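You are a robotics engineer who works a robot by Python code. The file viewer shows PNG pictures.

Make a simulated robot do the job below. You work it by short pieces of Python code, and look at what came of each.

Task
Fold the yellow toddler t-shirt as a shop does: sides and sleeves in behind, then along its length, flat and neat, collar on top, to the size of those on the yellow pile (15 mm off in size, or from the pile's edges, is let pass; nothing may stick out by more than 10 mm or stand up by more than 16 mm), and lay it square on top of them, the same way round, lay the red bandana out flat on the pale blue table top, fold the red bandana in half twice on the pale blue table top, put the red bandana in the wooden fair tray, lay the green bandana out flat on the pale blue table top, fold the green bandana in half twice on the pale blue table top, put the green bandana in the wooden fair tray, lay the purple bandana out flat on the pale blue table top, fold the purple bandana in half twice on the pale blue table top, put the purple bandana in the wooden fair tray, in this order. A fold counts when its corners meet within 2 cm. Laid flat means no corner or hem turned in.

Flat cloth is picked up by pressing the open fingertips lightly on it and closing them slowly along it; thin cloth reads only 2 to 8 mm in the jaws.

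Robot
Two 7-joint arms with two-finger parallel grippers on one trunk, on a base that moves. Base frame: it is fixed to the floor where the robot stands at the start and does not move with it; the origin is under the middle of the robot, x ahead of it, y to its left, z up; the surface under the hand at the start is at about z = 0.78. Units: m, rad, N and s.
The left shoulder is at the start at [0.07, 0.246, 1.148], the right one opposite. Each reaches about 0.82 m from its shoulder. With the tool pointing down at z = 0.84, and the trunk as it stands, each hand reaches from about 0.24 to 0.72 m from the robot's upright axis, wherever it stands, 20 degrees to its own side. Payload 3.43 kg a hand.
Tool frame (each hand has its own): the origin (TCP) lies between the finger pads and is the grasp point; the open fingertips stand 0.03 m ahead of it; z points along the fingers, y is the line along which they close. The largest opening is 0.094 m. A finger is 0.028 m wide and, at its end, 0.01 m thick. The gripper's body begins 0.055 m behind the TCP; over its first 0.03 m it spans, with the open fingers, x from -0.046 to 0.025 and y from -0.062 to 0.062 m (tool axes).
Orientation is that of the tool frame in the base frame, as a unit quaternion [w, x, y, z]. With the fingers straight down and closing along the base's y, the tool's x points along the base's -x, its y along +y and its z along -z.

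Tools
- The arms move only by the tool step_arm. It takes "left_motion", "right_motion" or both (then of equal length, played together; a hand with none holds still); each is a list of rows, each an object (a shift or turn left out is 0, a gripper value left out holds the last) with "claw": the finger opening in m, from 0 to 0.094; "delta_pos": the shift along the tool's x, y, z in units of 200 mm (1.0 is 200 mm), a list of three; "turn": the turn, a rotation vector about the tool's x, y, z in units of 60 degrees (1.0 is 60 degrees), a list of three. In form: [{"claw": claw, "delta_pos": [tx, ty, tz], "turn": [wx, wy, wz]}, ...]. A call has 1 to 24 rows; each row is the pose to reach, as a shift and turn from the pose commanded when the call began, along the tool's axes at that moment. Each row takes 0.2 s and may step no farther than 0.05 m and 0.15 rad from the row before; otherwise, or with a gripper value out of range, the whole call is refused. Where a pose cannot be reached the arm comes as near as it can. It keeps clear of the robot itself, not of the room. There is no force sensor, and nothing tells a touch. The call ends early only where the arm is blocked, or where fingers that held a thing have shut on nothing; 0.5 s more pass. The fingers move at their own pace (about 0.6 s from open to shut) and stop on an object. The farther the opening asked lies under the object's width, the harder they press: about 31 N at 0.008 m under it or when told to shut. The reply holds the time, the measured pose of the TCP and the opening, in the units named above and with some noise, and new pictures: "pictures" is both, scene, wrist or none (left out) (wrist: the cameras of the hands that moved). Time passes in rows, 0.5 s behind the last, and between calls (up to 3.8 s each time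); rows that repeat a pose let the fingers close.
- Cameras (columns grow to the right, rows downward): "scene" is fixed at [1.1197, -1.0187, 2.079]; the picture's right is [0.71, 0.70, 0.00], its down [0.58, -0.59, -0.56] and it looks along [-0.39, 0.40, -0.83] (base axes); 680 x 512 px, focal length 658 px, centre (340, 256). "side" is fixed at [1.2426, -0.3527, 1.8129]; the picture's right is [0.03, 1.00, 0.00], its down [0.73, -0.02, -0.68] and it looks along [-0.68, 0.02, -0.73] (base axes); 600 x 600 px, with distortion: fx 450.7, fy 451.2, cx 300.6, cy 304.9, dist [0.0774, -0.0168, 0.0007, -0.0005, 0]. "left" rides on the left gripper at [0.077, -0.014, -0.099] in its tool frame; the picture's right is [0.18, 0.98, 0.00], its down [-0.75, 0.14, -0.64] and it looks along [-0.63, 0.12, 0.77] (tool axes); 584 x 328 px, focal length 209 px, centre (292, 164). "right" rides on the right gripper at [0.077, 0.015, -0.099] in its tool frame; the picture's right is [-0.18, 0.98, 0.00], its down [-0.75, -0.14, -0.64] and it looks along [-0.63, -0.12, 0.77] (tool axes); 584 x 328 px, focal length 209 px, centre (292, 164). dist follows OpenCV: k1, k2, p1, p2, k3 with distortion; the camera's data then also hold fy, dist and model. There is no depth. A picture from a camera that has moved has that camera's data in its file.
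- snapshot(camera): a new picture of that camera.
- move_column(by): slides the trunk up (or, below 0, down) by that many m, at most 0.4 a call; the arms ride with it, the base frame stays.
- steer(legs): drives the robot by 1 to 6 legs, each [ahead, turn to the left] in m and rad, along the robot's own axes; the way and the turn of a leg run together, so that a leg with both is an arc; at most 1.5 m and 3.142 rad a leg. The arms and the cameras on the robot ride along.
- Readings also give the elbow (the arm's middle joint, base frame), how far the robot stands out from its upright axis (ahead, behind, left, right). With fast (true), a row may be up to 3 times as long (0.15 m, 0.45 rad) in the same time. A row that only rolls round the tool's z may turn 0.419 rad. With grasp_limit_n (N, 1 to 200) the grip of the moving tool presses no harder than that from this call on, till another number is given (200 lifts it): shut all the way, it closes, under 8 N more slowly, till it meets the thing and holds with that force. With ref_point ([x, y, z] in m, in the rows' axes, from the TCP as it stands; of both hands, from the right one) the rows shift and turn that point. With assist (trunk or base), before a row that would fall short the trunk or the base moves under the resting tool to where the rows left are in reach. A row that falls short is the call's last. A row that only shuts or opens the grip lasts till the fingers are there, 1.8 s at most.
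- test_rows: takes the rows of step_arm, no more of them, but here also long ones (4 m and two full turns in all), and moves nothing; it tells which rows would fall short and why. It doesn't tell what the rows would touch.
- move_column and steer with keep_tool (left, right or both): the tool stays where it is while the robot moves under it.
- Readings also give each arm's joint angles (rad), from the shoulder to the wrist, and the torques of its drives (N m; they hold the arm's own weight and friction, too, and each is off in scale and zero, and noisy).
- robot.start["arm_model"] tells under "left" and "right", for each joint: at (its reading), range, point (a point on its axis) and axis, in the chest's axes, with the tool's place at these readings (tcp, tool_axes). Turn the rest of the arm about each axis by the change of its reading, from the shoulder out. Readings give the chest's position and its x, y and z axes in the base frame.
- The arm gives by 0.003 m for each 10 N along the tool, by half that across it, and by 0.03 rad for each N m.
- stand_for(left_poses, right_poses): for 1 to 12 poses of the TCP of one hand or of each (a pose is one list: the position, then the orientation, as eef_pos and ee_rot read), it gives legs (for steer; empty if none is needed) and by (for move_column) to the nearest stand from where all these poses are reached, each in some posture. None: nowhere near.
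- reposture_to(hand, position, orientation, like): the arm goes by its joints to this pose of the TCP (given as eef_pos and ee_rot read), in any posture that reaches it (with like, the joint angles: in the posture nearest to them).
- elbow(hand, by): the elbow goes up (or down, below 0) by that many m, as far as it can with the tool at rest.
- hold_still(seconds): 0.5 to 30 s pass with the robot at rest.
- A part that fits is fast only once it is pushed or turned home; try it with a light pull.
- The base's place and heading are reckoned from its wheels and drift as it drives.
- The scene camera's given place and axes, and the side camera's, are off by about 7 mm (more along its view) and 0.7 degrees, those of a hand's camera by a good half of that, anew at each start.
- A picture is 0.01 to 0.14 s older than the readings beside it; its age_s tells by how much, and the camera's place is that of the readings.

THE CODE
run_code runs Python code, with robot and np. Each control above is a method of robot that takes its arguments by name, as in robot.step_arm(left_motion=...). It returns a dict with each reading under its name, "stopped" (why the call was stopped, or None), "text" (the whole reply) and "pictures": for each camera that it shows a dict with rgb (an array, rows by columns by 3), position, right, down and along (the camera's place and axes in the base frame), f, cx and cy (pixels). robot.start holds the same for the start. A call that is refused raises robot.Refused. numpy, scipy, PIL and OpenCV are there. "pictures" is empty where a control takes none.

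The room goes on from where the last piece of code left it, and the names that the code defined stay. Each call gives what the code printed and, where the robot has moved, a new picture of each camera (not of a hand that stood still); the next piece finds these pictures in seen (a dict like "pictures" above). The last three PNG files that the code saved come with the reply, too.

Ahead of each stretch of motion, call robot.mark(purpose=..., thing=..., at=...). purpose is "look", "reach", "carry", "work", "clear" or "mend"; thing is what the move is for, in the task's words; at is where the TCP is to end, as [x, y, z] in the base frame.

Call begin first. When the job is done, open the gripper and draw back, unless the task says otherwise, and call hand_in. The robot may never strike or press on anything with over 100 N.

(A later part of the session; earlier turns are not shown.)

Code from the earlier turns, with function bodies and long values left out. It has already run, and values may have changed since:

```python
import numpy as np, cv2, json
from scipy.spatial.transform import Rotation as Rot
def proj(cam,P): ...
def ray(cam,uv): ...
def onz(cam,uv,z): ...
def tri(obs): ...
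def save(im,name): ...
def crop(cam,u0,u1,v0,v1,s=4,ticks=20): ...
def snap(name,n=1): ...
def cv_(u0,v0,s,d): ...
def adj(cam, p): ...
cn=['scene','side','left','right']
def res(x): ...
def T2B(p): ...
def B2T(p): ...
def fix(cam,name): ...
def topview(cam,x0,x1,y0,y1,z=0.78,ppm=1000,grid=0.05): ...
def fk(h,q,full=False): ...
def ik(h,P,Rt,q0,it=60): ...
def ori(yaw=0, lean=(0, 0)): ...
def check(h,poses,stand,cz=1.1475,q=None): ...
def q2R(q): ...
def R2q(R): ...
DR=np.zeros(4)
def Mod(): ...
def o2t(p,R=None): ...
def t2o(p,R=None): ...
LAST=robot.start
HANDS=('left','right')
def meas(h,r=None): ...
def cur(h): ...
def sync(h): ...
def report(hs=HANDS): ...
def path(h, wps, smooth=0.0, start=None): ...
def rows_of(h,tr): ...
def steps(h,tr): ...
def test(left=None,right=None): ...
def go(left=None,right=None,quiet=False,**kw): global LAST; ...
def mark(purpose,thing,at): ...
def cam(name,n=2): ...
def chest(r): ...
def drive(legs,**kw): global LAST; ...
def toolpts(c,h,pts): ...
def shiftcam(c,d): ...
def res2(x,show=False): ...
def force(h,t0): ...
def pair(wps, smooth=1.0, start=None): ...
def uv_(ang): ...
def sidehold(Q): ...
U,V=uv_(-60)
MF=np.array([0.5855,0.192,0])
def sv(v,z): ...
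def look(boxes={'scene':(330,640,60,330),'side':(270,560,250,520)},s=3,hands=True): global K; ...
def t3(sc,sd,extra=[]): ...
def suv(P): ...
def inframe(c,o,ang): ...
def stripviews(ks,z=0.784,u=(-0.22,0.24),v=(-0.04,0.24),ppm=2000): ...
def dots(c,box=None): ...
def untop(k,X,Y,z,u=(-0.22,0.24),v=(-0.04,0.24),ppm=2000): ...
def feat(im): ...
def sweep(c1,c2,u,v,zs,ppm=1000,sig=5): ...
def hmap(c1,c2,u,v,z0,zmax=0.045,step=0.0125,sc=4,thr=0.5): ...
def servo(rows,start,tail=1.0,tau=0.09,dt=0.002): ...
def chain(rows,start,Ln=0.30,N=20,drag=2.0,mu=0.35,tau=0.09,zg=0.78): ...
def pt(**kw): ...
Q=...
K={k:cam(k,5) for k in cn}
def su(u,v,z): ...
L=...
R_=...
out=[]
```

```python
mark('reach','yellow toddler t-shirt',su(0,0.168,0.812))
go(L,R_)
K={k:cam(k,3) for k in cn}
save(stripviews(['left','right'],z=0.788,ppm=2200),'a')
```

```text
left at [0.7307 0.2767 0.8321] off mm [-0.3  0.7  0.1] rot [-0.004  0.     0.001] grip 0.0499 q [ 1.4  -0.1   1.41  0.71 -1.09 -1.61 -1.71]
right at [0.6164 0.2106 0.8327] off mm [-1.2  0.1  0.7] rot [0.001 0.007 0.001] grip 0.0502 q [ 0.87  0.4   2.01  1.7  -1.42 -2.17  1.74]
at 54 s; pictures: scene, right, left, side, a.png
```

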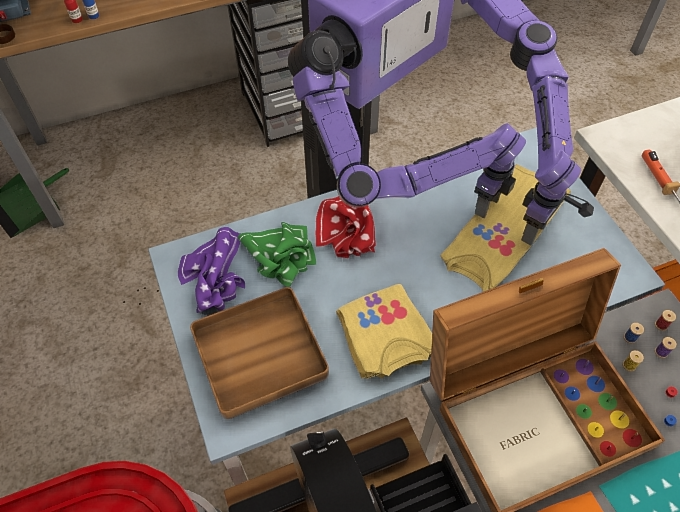

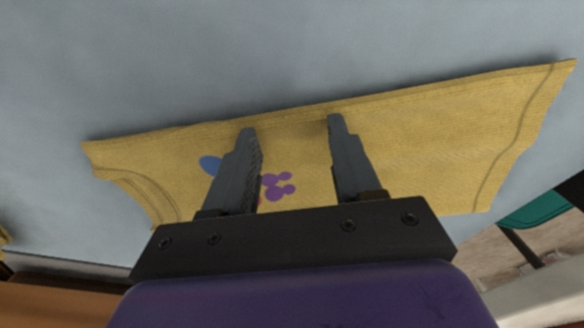

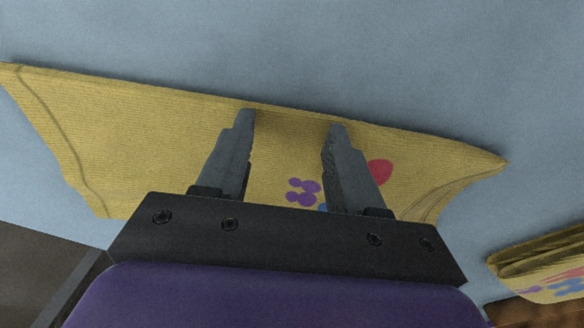

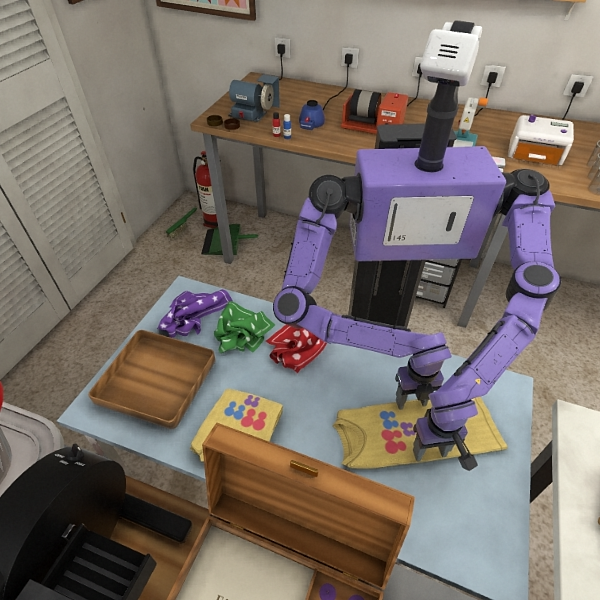

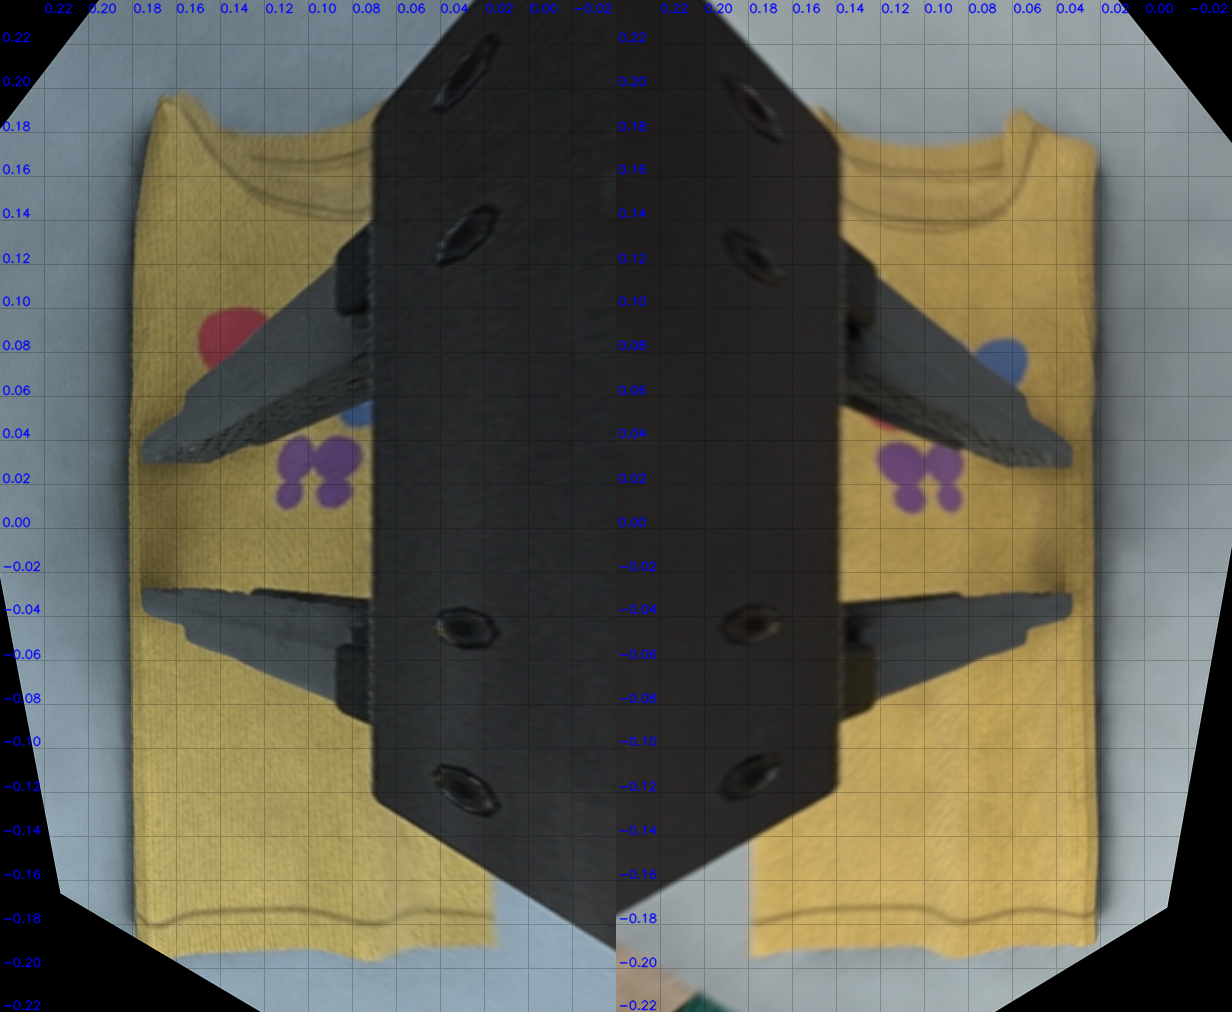

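```python
mark('work','yellow toddler t-shirt',su(0,0.167,0.811))
L=path('left',[(su(-0.001,0.167,0.818),None,None,2),(su(-0.001,0.167,0.811),None,None,3),(None,None,0.0,9)])
R_=path('right',[(su(-0.001,0.038,0.818),None,None,2),(su(-0.001,0.038,0.811),None,None,3),(None,None,0.0,9)])
go(L,R_)
K={k:cam(k,3) for k in cn}
save(np.vstack([crop(K[h],150,450,60,200,5) for h in HANDS]),'a')
```

```text
left at [0.7287 0.277  0.8144] off mm [-1.   0.6  3.4] rot [0.    0.    0.005] grip 0.0078 q [ 1.37 -0.12  1.39  0.68 -1.11 -1.57 -1.74]
right at [0.6161 0.2123 0.8135] off mm [-1.9  0.4  2.5] rot [0.004 0.004 0.005] grip 0.0078 q [ 0.84  0.39  2.    1.67 -1.49 -2.12  1.69]
at 64 s; pictures: scene, right, left, side, a.png
```

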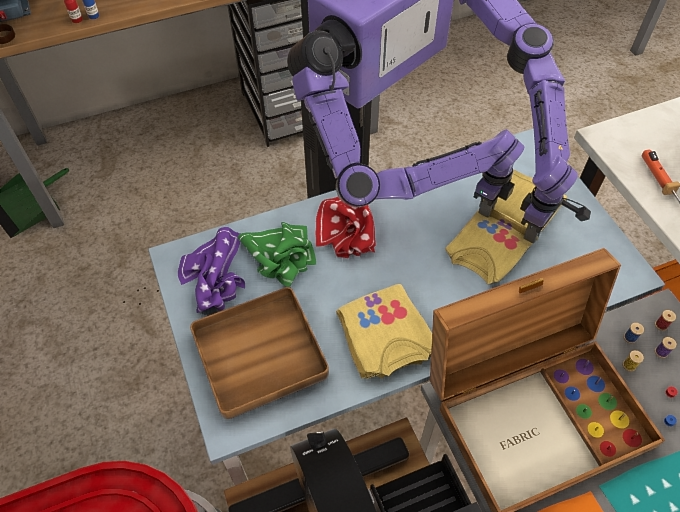

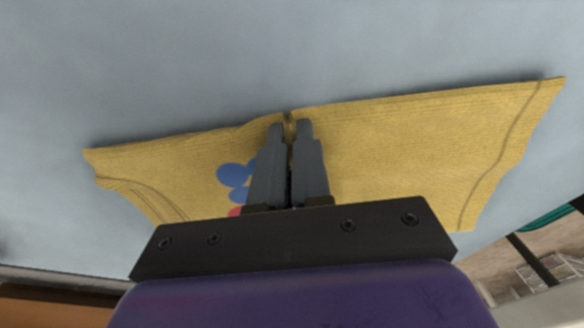

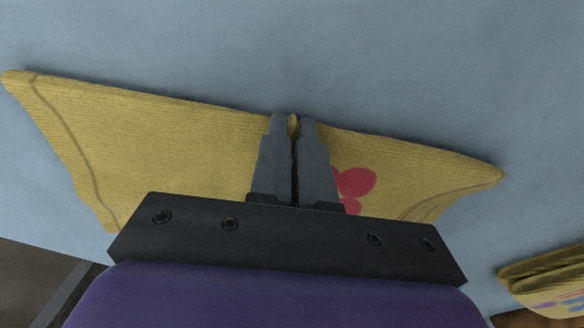

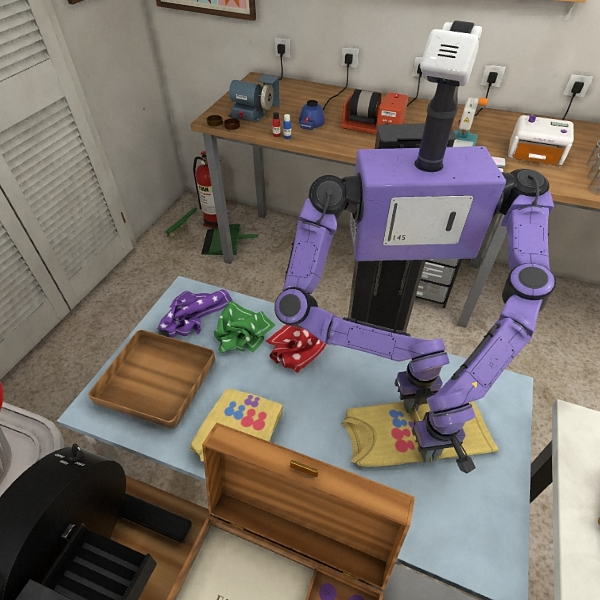

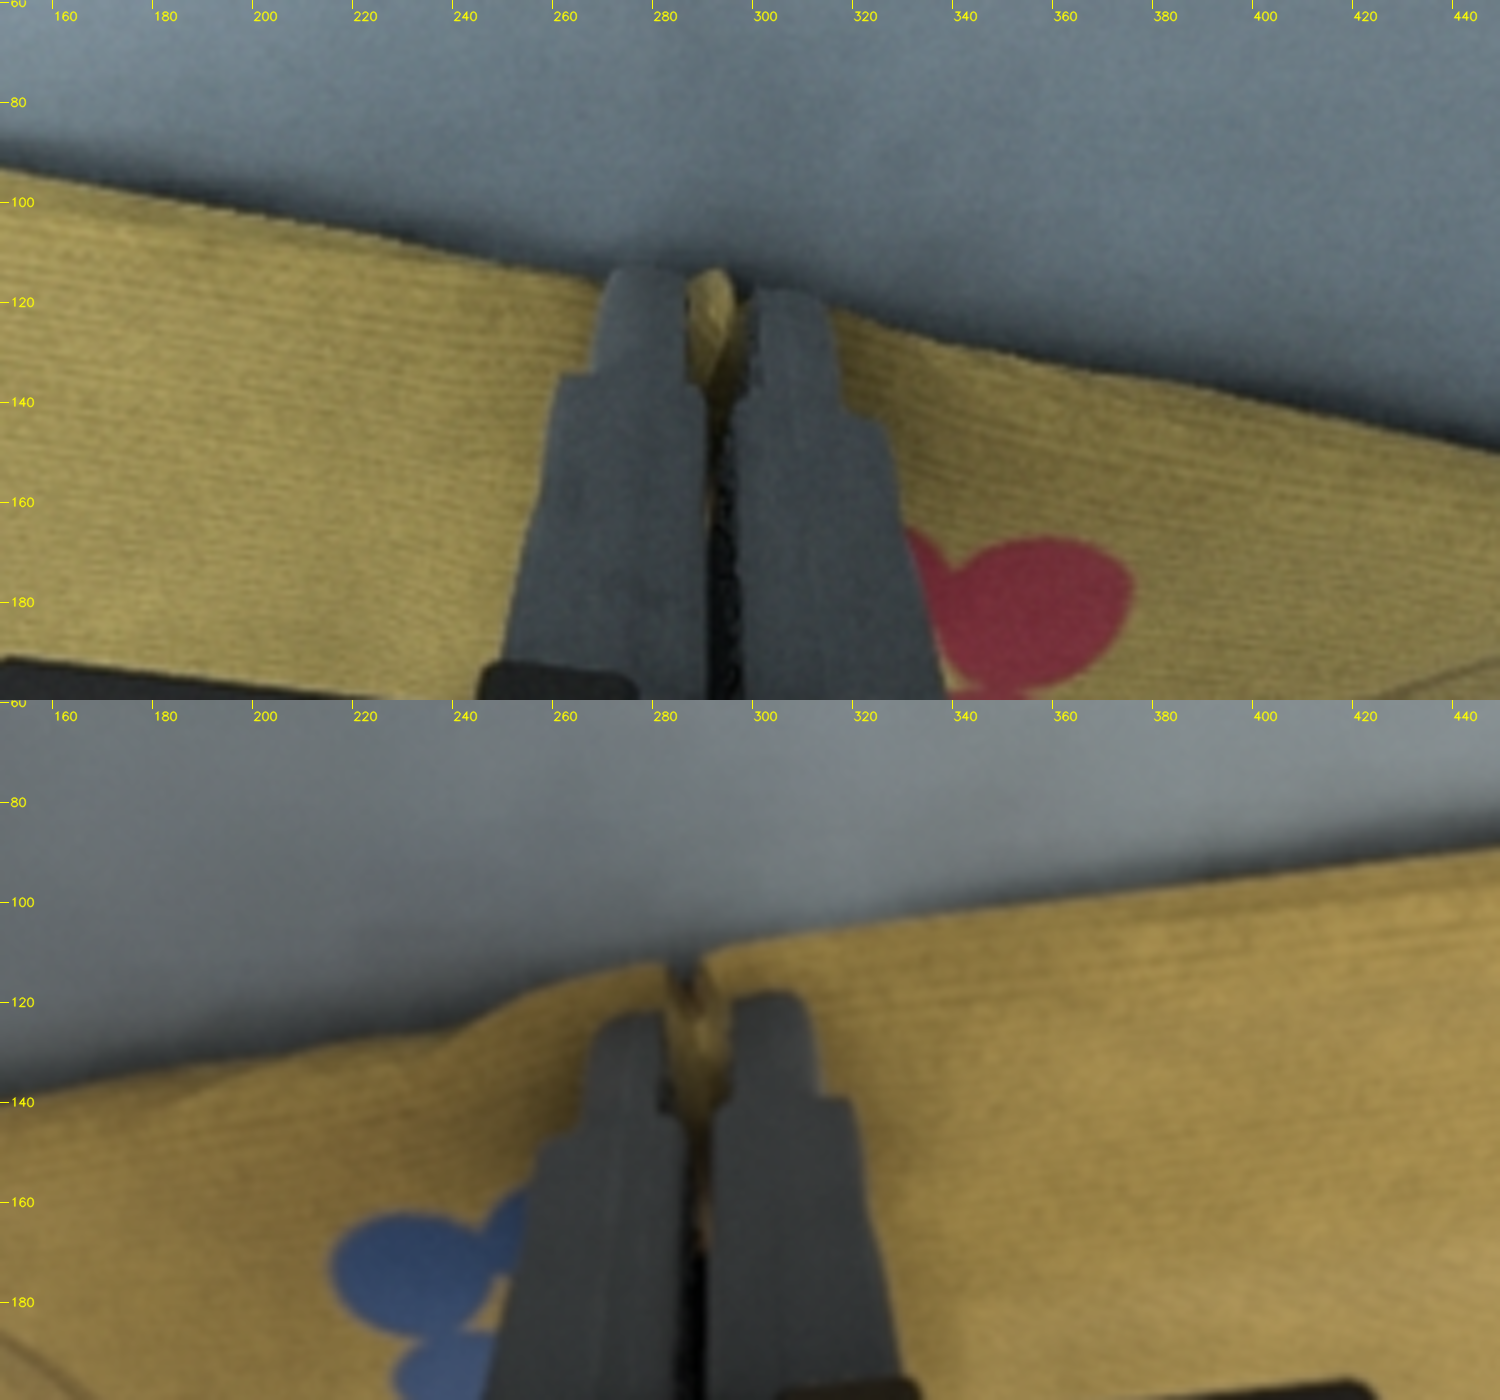

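```python
def midhold(Q):
    L=[];R=[]
    for q in Q:
        u,v=uv_(q[3]);Tl=Rot.from_rotvec(-v*np.radians(q[5])).as_matrix()
        Rl=Tl@ori(q[3]-90);Rr=Tl@ori(q[3]+90);c=q[:3]-0.03*Rl[:,2]
        L.append((c+v*q[4]/2,Rl,q[6]));R.append((c-v*q[4]/2,Rr,q[6]))
    return L,R
c0=su(-0.001,0.1025,0.781);PS=[*c0,-60,0.129,0,0]
Q=pair([(c0+[0,0,0.02],-60,0.130,0,0,2),(c0+[0,0,0.20],-60,0.130,0,0,9),((0.685,0.243,1.04),39,0.130,0,0,13)],0.7)
L,R_=midhold(Q);test(L,R_)
st0=(*o2t([0.1895,0.0011,0])[:2],)
print(st0)
for hd in(-12,-18):
    Qf=np.array([[0.69,-0.125,1.04,0,.13,0,0],[0.85,-0.157,1.04,0,.13,40,0],[0.925,-0.157,1.01,0,.13,55,0],[0.84,-0.157,0.90,0,.13,55,0],[0.765,-0.157,0.835,0,.13,55,0],[0.72,-0.157,0.86,0,.13,55,0]])
    Lf,Rf=midhold(Qf)
    check('left',[x_[:2] for x_ in Lf],(*st0,hd),q=np.array([2.0,0.2,1.2,1.4,-0.5,-1.8,0.0]))
    check('right',[x_[:2] for x_ in Rf],(*st0,hd),q=np.array([2.0,0.2,1.2,1.4,-0.5,-1.8,0.0]))
```

```text
{'left': (24, [0.02, 0.133]), 'right': (24, [0.02, 0.133])}
every row is in reach
(np.float64(0.17301669973126144), np.float64(0.07480852142788545))
left [ 0.69 -0.06  1.07] err 0.0002 [ 2.06  0.08  1.2   1.2  -0.44 -1.78  0.19] elbow [0.55 0.24 1.28]
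left [ 0.831 -0.092  1.063] err 0.0000 [ 2.02 -0.1   1.01  1.01 -1.18 -1.32  0.14] elbow [0.54 0.19 1.26]
left [ 0.9   -0.092  1.027] err 0.0000 [ 1.87 -0.21  0.84  0.79 -1.5  -1.08  0.19] elbow [0.54 0.17 1.21]
left [ 0.815 -0.092  0.917] err 0.0000 [ 1.88 -0.23  0.7   1.18 -1.7  -1.11  0.72] elbow [0.54 0.16 1.21]
left [ 0.74  -0.092  0.852] err 0.0000 [ 1.83 -0.31  0.67  1.35 -1.77 -1.25  1.04] elbow [0.53 0.14 1.19]
left [ 0.695 -0.092  0.877] err 0.0001 [ 1.95 -0.31  0.74  1.53 -1.69 -1.35  1.14] elbow [0.52 0.14 1.23]
right [ 0.69 -0.19  1.07] err 0.0000 [ 2.02  0.55  1.25  1.42 -0.58 -1.89 -0.37] elbow [ 0.4  -0.36  1.25]
right [ 0.831 -0.222  1.063] err 0.0000 [ 1.84  0.59  1.35  1.36 -1.44 -1.13 -0.6 ] elbow [ 0.41 -0.37  1.21]
right [ 0.9   -0.222  1.027] err 0.0000 [ 1.69  0.47  1.33  1.15 -1.84 -0.74 -0.57] elbow [ 0.43 -0.34  1.17]
right [ 0.815 -0.222  0.917] err 0.0000 [ 1.53  0.7   1.28  1.56 -2.37 -0.76 -0.11] elbow [ 0.39 -0.39  1.13]
right [ 0.74  -0.222  0.852] err 0.0000 [ 1.36  0.86  1.29  1.79 -2.68 -0.84  0.13] elbow [ 0.35 -0.42  1.1 ]
right [ 0.695 -0.222  0.877] err 0.0001 [ 1.39  1.    1.29  2.01 -2.66 -0.93  0.14] elbow [ 0.32 -0.44  1.11]
left [ 0.69 -0.06  1.07] err 0.0001 [ 2.11  0.25  1.16  1.36 -0.47 -1.74  0.25] elbow [0.57 0.25 1.28]
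left [ 0.831 -0.092  1.063] err 0.0000 [ 2.07  0.08  0.99  1.2  -1.23 -1.35  0.25] elbow [0.57 0.21 1.27]
left [ 0.9   -0.092  1.027] err 0.0000 [ 1.94 -0.01  0.84  1.03 -1.59 -1.13  0.34] elbow [0.57 0.18 1.23]
left [ 0.815 -0.092  0.917] err 0.0000 [ 1.91 -0.06  0.73  1.34 -1.76 -1.21  0.82] elbow [0.57 0.17 1.22]
left [ 0.74  -0.092  0.852] err 0.0000 [ 1.84 -0.15  0.68  1.48 -1.8  -1.34  1.12] elbow [0.56 0.14 1.2 ]
left [ 0.695 -0.092  0.877] err 0.0001 [ 1.94 -0.17  0.74  1.64 -1.71 -1.45  1.23] elbow [0.55 0.14 1.23]
right [ 0.69 -0.19  1.07] err 0.0000 [ 1.97  0.37  1.3   1.27 -0.57 -1.91 -0.42] elbow [ 0.39 -0.34  1.25]
right [ 0.831 -0.222  1.063] err 0.0000 [ 1.8   0.4   1.38  1.19 -1.4  -1.11 -0.69] elbow [ 0.4  -0.35  1.21]
right [ 0.9   -0.222  1.027] err 0.0000 [ 1.66  0.25  1.35  0.95 -1.73 -0.7  -0.72] elbow [ 0.42 -0.31  1.17]
right [ 0.815 -0.222  0.917] err 0.0000 [ 1.54  0.51  1.26  1.42 -2.31 -0.7  -0.17] elbow [ 0.38 -0.37  1.13]
right [ 0.74  -0.222  0.852] err 0.0000 [ 1.38  0.69  1.29  1.68 -2.64 -0.79  0.07] elbow [ 0.34 -0.41  1.09]
right [ 0.695 -0.222  0.877] err 0.0001 [ 1.41  0.83  1.29  1.91 -2.62 -0.9   0.1 ] elbow [ 0.31 -0.43  1.1 ]
at 64 s; pictures: scene, side
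```

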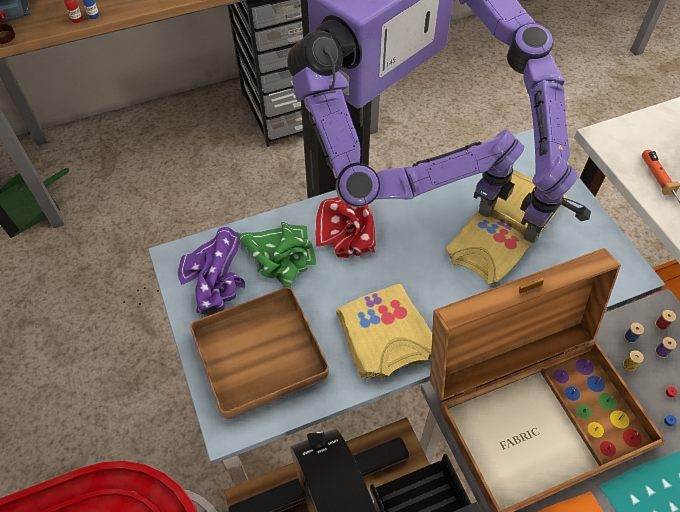

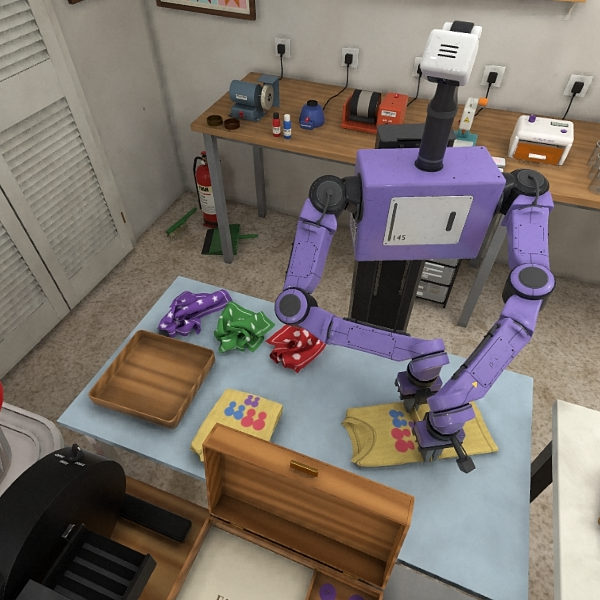

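```python
mark('carry','yellow toddler t-shirt',(0.74,-0.0925,0.85))
go(L,R_);PS=Q[-1]
K={k:cam(k,3) for k in cn}
save(np.hstack([crop(K['scene'],460,600,110,250,6),crop(K['side'],380,520,340,480,6)]),'a')
save(np.hstack([crop(K[h],220,360,0,140,6) for h in HANDS]),'b')
```

```text
left at [0.6442 0.2938 1.0698] off mm [ 0.1  0.3 -0.2] rot [ 0.002  0.001 -0.001] grip 0.0072 q [ 2.11  0.24  1.19  1.4  -0.48 -1.74  0.26]
right at [0.7251 0.1925 1.0699] off mm [-0.8  0.  -0.1] rot [-0.003  0.005 -0.004] grip 0.0075 q [ 1.55  0.44  1.92  1.4  -0.7  -2.45  0.04]
at 70 s; pictures: scene, right, left, side, a.png, b.png
```

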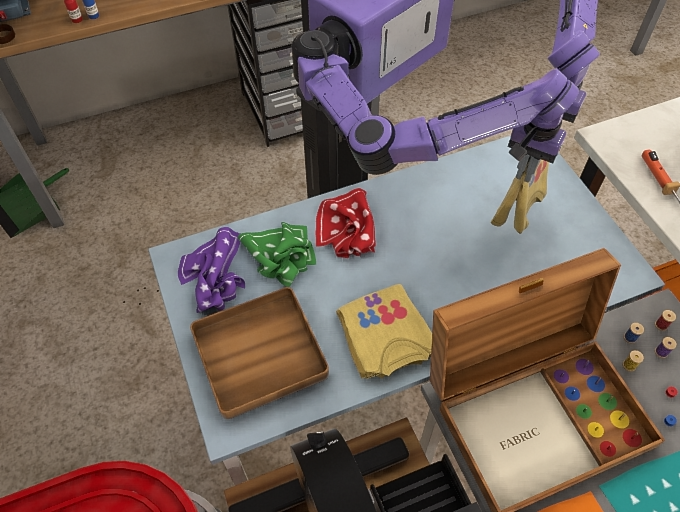

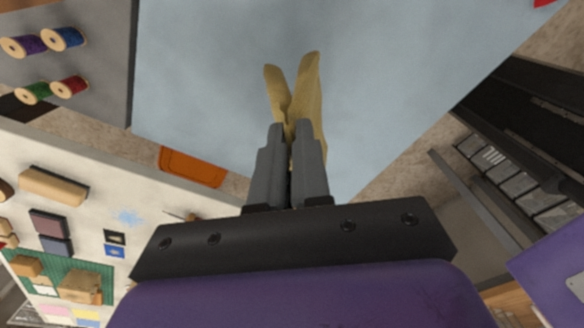

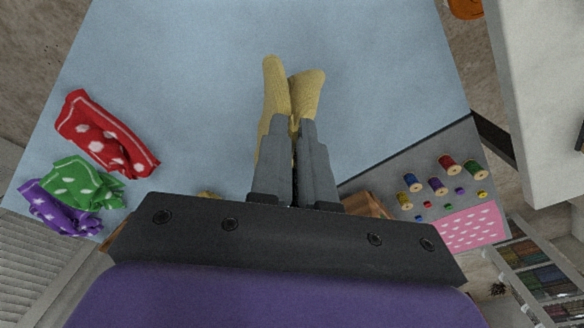

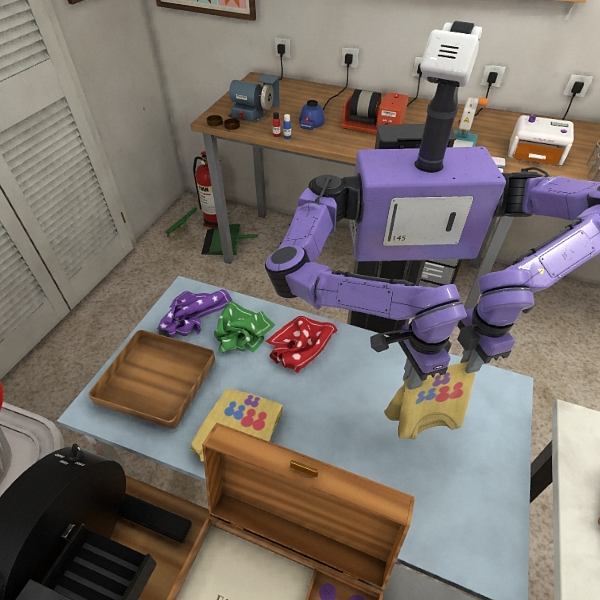

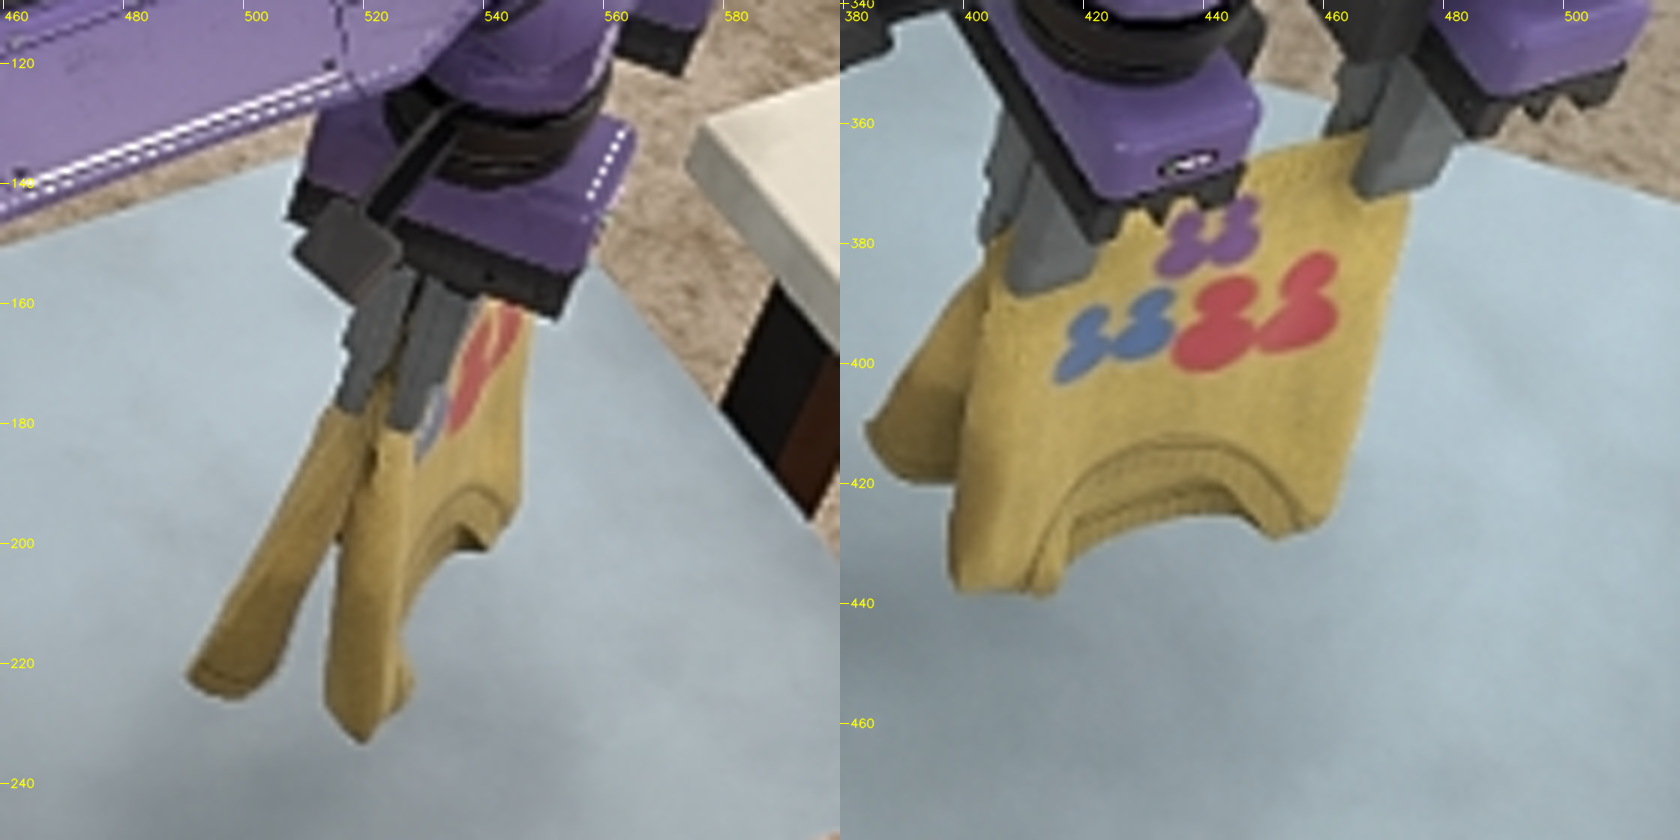

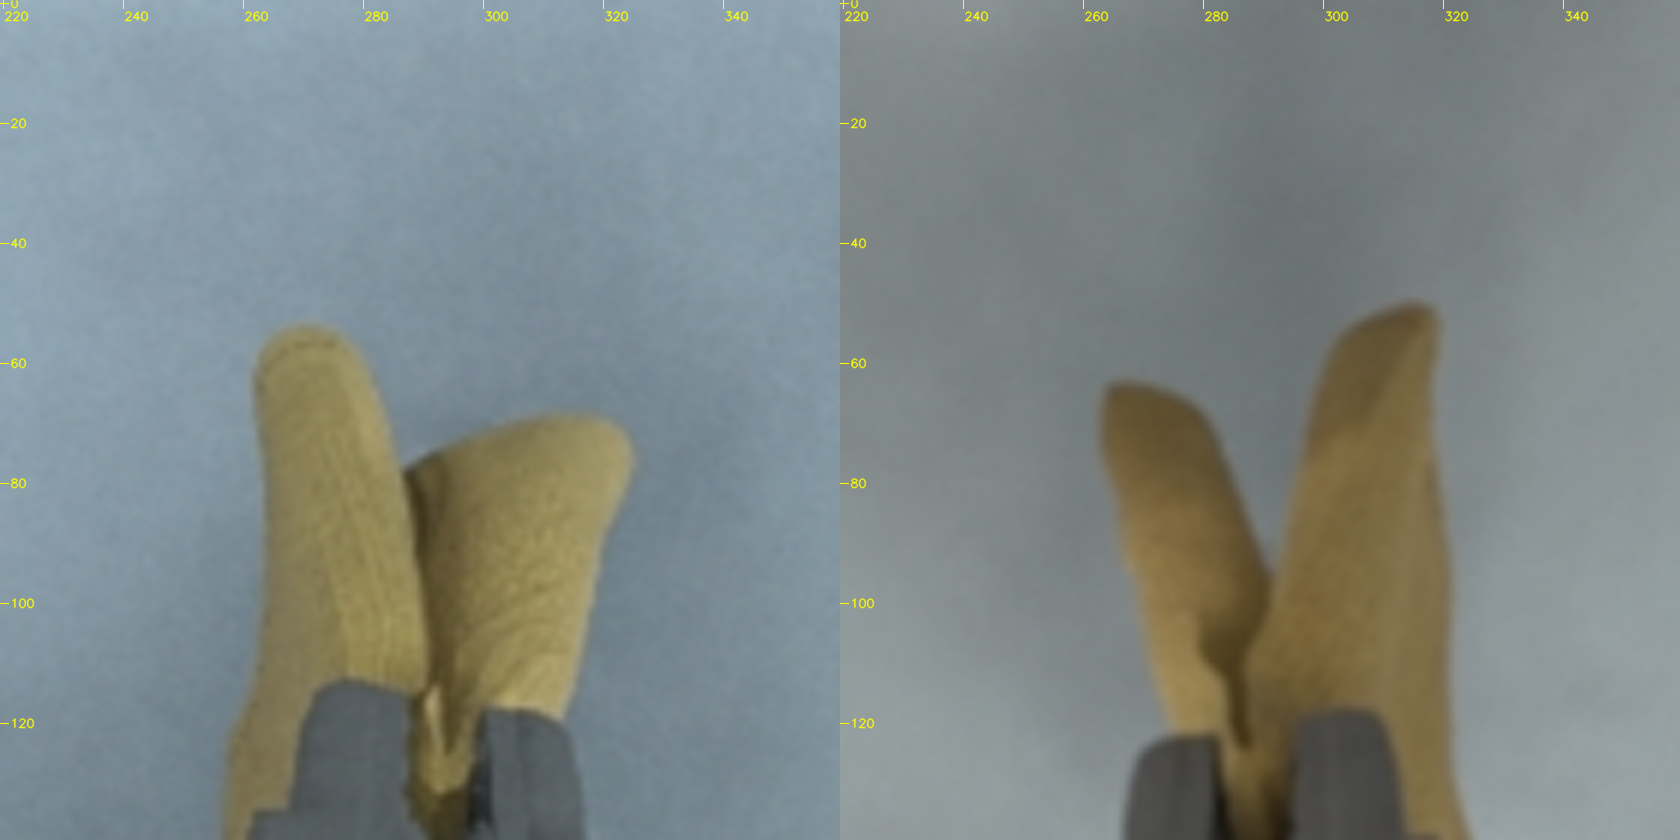

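```python
mark('carry','yellow toddler t-shirt',(0.74,-0.0925,0.85))
drive([[0.0,-0.68]])
K={k:cam(k,3) for k in cn}
save(np.hstack([topview(K[h],0.40,0.98,-0.62,0.1,0.782,1200) for h in HANDS]),'a')
```

```text
[0.1902, 0.0013, -0.675] [0.61, 0.27, 0.36, 0.42]
left at [ 0.6773 -0.0505  1.0701] off mm [0.3 0.  0.1] rot [0.003 0.001 0.   ] grip 0.0072 q [ 2.11  0.24  1.18  1.39 -0.47 -1.75  0.26]
right at [ 0.6771 -0.1804  1.0702] off mm [-0.1  0.1  0.2] rot [ 0.002  0.006 -0.004] grip 0.0075 q [ 1.56  0.44  1.92  1.39 -0.7  -2.45  0.04]
at 73 s; pictures: scene, right, left, side, a.png
```

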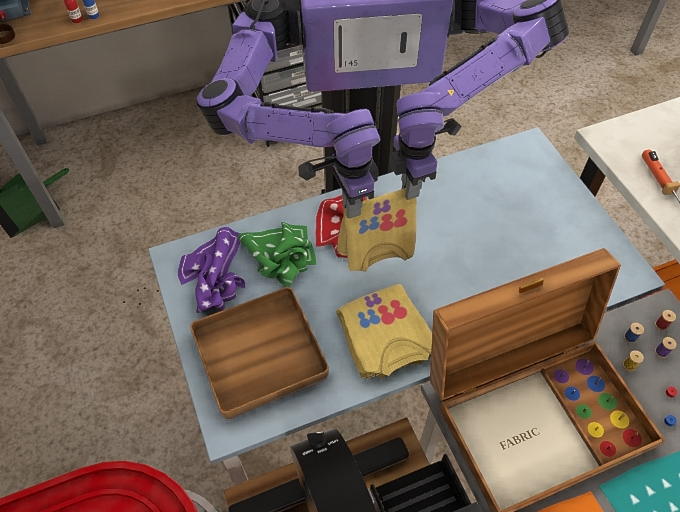

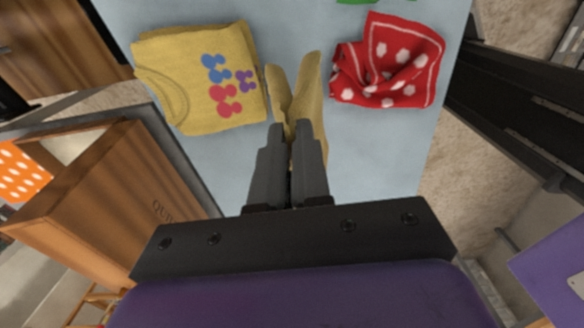

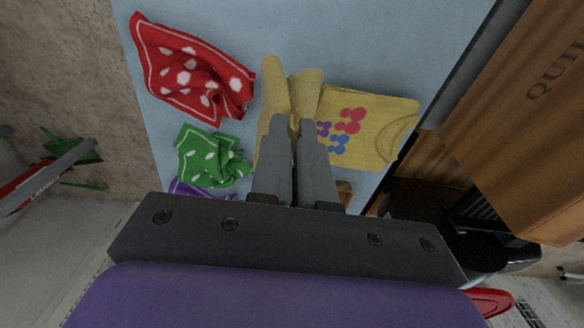

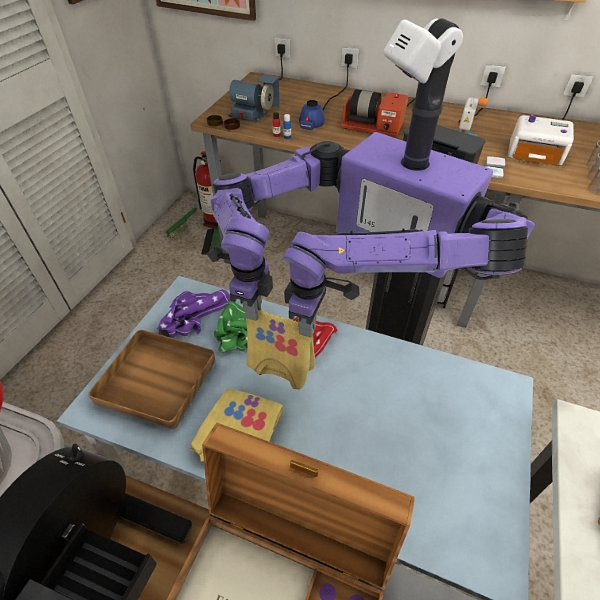

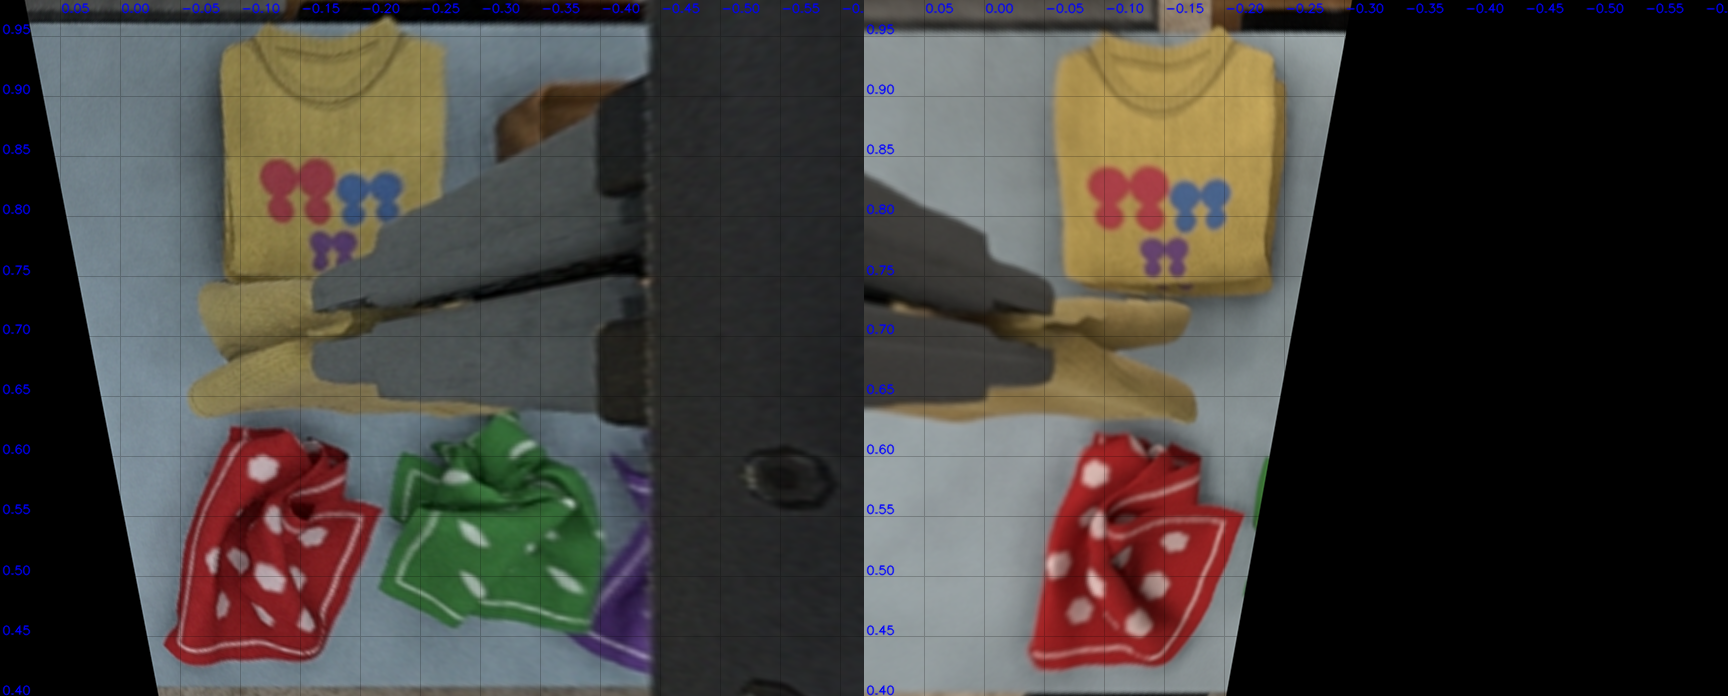

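```python
K={k:cam(k,5) for k in cn}
save(np.hstack([topview(K[k],0.72,0.96,-0.28,-0.04,0.815,2500,0.02) for k in ('left','right','scene')]),'a')
```

```text
at 73 s; pictures: a.png
```

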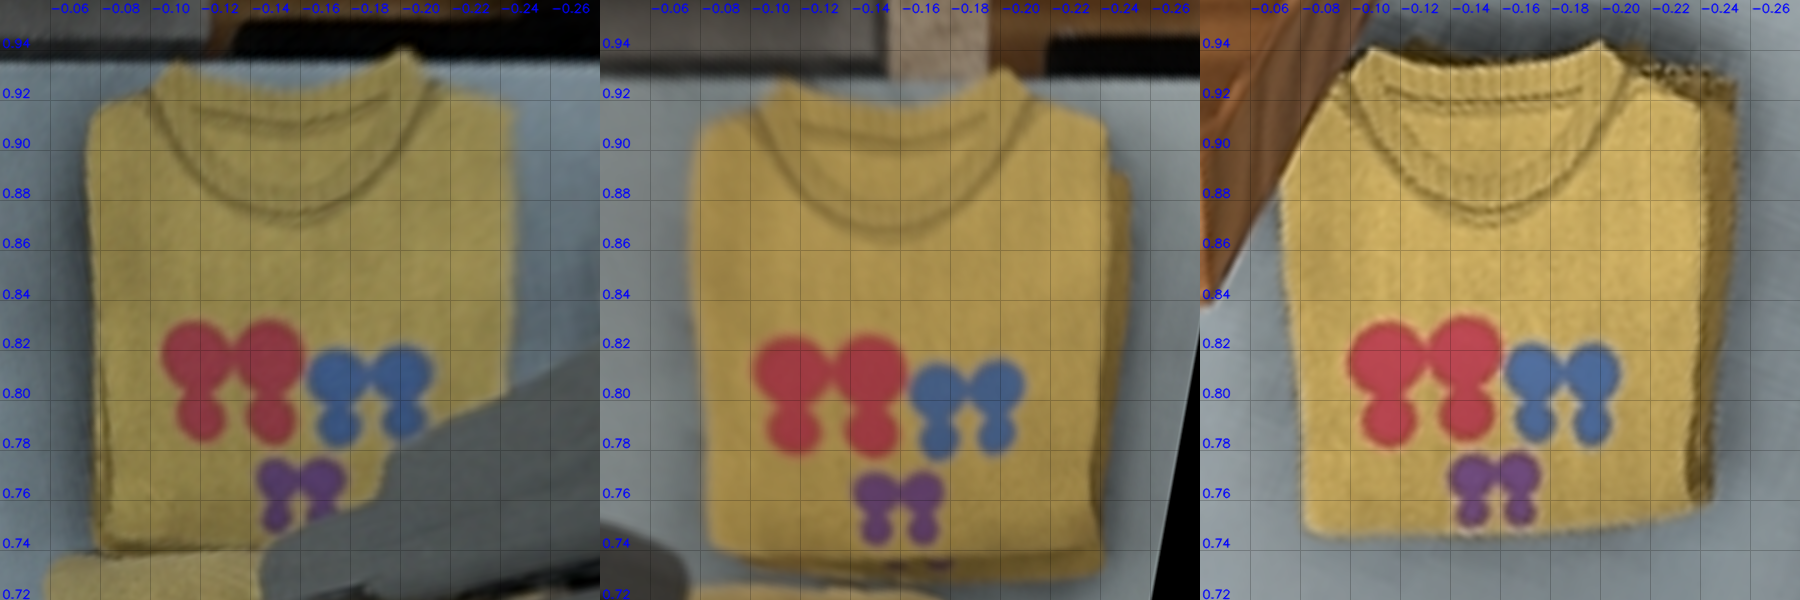

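```python
DR[0]+=0.0018;DR[1]+=0.0025
def pairstate(span_sign=1):
    pl,Rl,c=cur('left');pr,Rr,_=cur('right');tl=pl+0.03*Rl[:,2];tr=pr+0.03*Rr[:,2];d=tl-tr
    return (tl+tr)/2,np.degrees(np.arctan2(d[1],d[0]))-90,np.linalg.norm(d)
c,ang,sp=pairstate();print(c,ang,sp)
PS=[*c,ang,sp,0,0]
Q=pair([((0.80,-0.1535,1.045),0,0.130,30,0,6),((0.905,-0.1535,1.025),0,0.130,55,0,8),((0.905,-0.1535,1.025),0,0.130,55,0,1)],0.8)
L,R_=midhold(Q);test(L,R_)
mark('carry','yellow toddler t-shirt',(0.74,-0.0885,0.85))
go(L,R_);PS=Q[-1]
K={k:cam(k,3) for k in cn}
save(np.hstack([crop(K['scene'],340,500,220,400,5),crop(K['side'],160,330,320,500,5)]),'a')
def sideview(c,b,a0=0.70,a1=1.02,z0=0.78,z1=1.08,ppm=2500):
    A=a0+(np.arange(int((a1-a0)*ppm))+.5)/ppm;Z=z1-(np.arange(int((z1-z0)*ppm))+.5)/ppm
    AA,ZZ=np.meshgrid(A,Z);P=np.stack([AA,np.full_like(AA,b),ZZ],-1)
    uv=(proj(c,P)-.5).astype(np.float32);uv[((P-c['position'])@c['along'])<0.01]=-100
    im=cv2.remap(c['rgb'],uv[...,0],uv[...,1],cv2.INTER_CUBIC);ov=im.copy()
    for a in np.arange(a0,a1,0.02):
        x_=int((a-a0)*ppm);cv2.line(ov,(x_,0),(x_,9999),(0,0,0));cv2.putText(im,'%.2f'%a,(x_,12),0,0.4,(0,0,255),1,cv2.LINE_AA)
    for z in np.arange(z0,z1,0.02):
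        y_=int((z1-z)*ppm);cv2.line(ov,(0,y_),(9999,y_),(0,0,0));cv2.putText(im,'%.2f'%z,(0,y_),0,0.4,(0,0,255),1,cv2.LINE_AA)
    return cv2.addWeighted(ov,.2,im,.8,0)
save(np.hstack([sideview(K['left'],-0.077),sideview(K['right'],-0.237)]),'b')
```

```text
[ 0.67890192 -0.11302334  1.04      ] 0.08081223640644453 0.12999999999999995
{'left': (15, [0.019, 0.087]), 'right': (15, [0.019, 0.087])}
every row is in reach
left at [ 0.8806 -0.0888  1.0419] off mm [ 0.2 -0.3 -0.3] rot [ 0.003 -0.     0.004] grip 0.007 q [ 1.99 -0.05  0.86  1.08 -1.55 -1.17  0.36]
right at [ 0.8799 -0.2195  1.0409] off mm [-0.5 -1.  -1.3] rot [ 0.002  0.008 -0.004] grip 0.0072 q [ 1.29  0.36  2.06  1.18 -2.1  -1.11 -0.75]
at 77 s; pictures: scene, right, left, side, a.png, b.png
```

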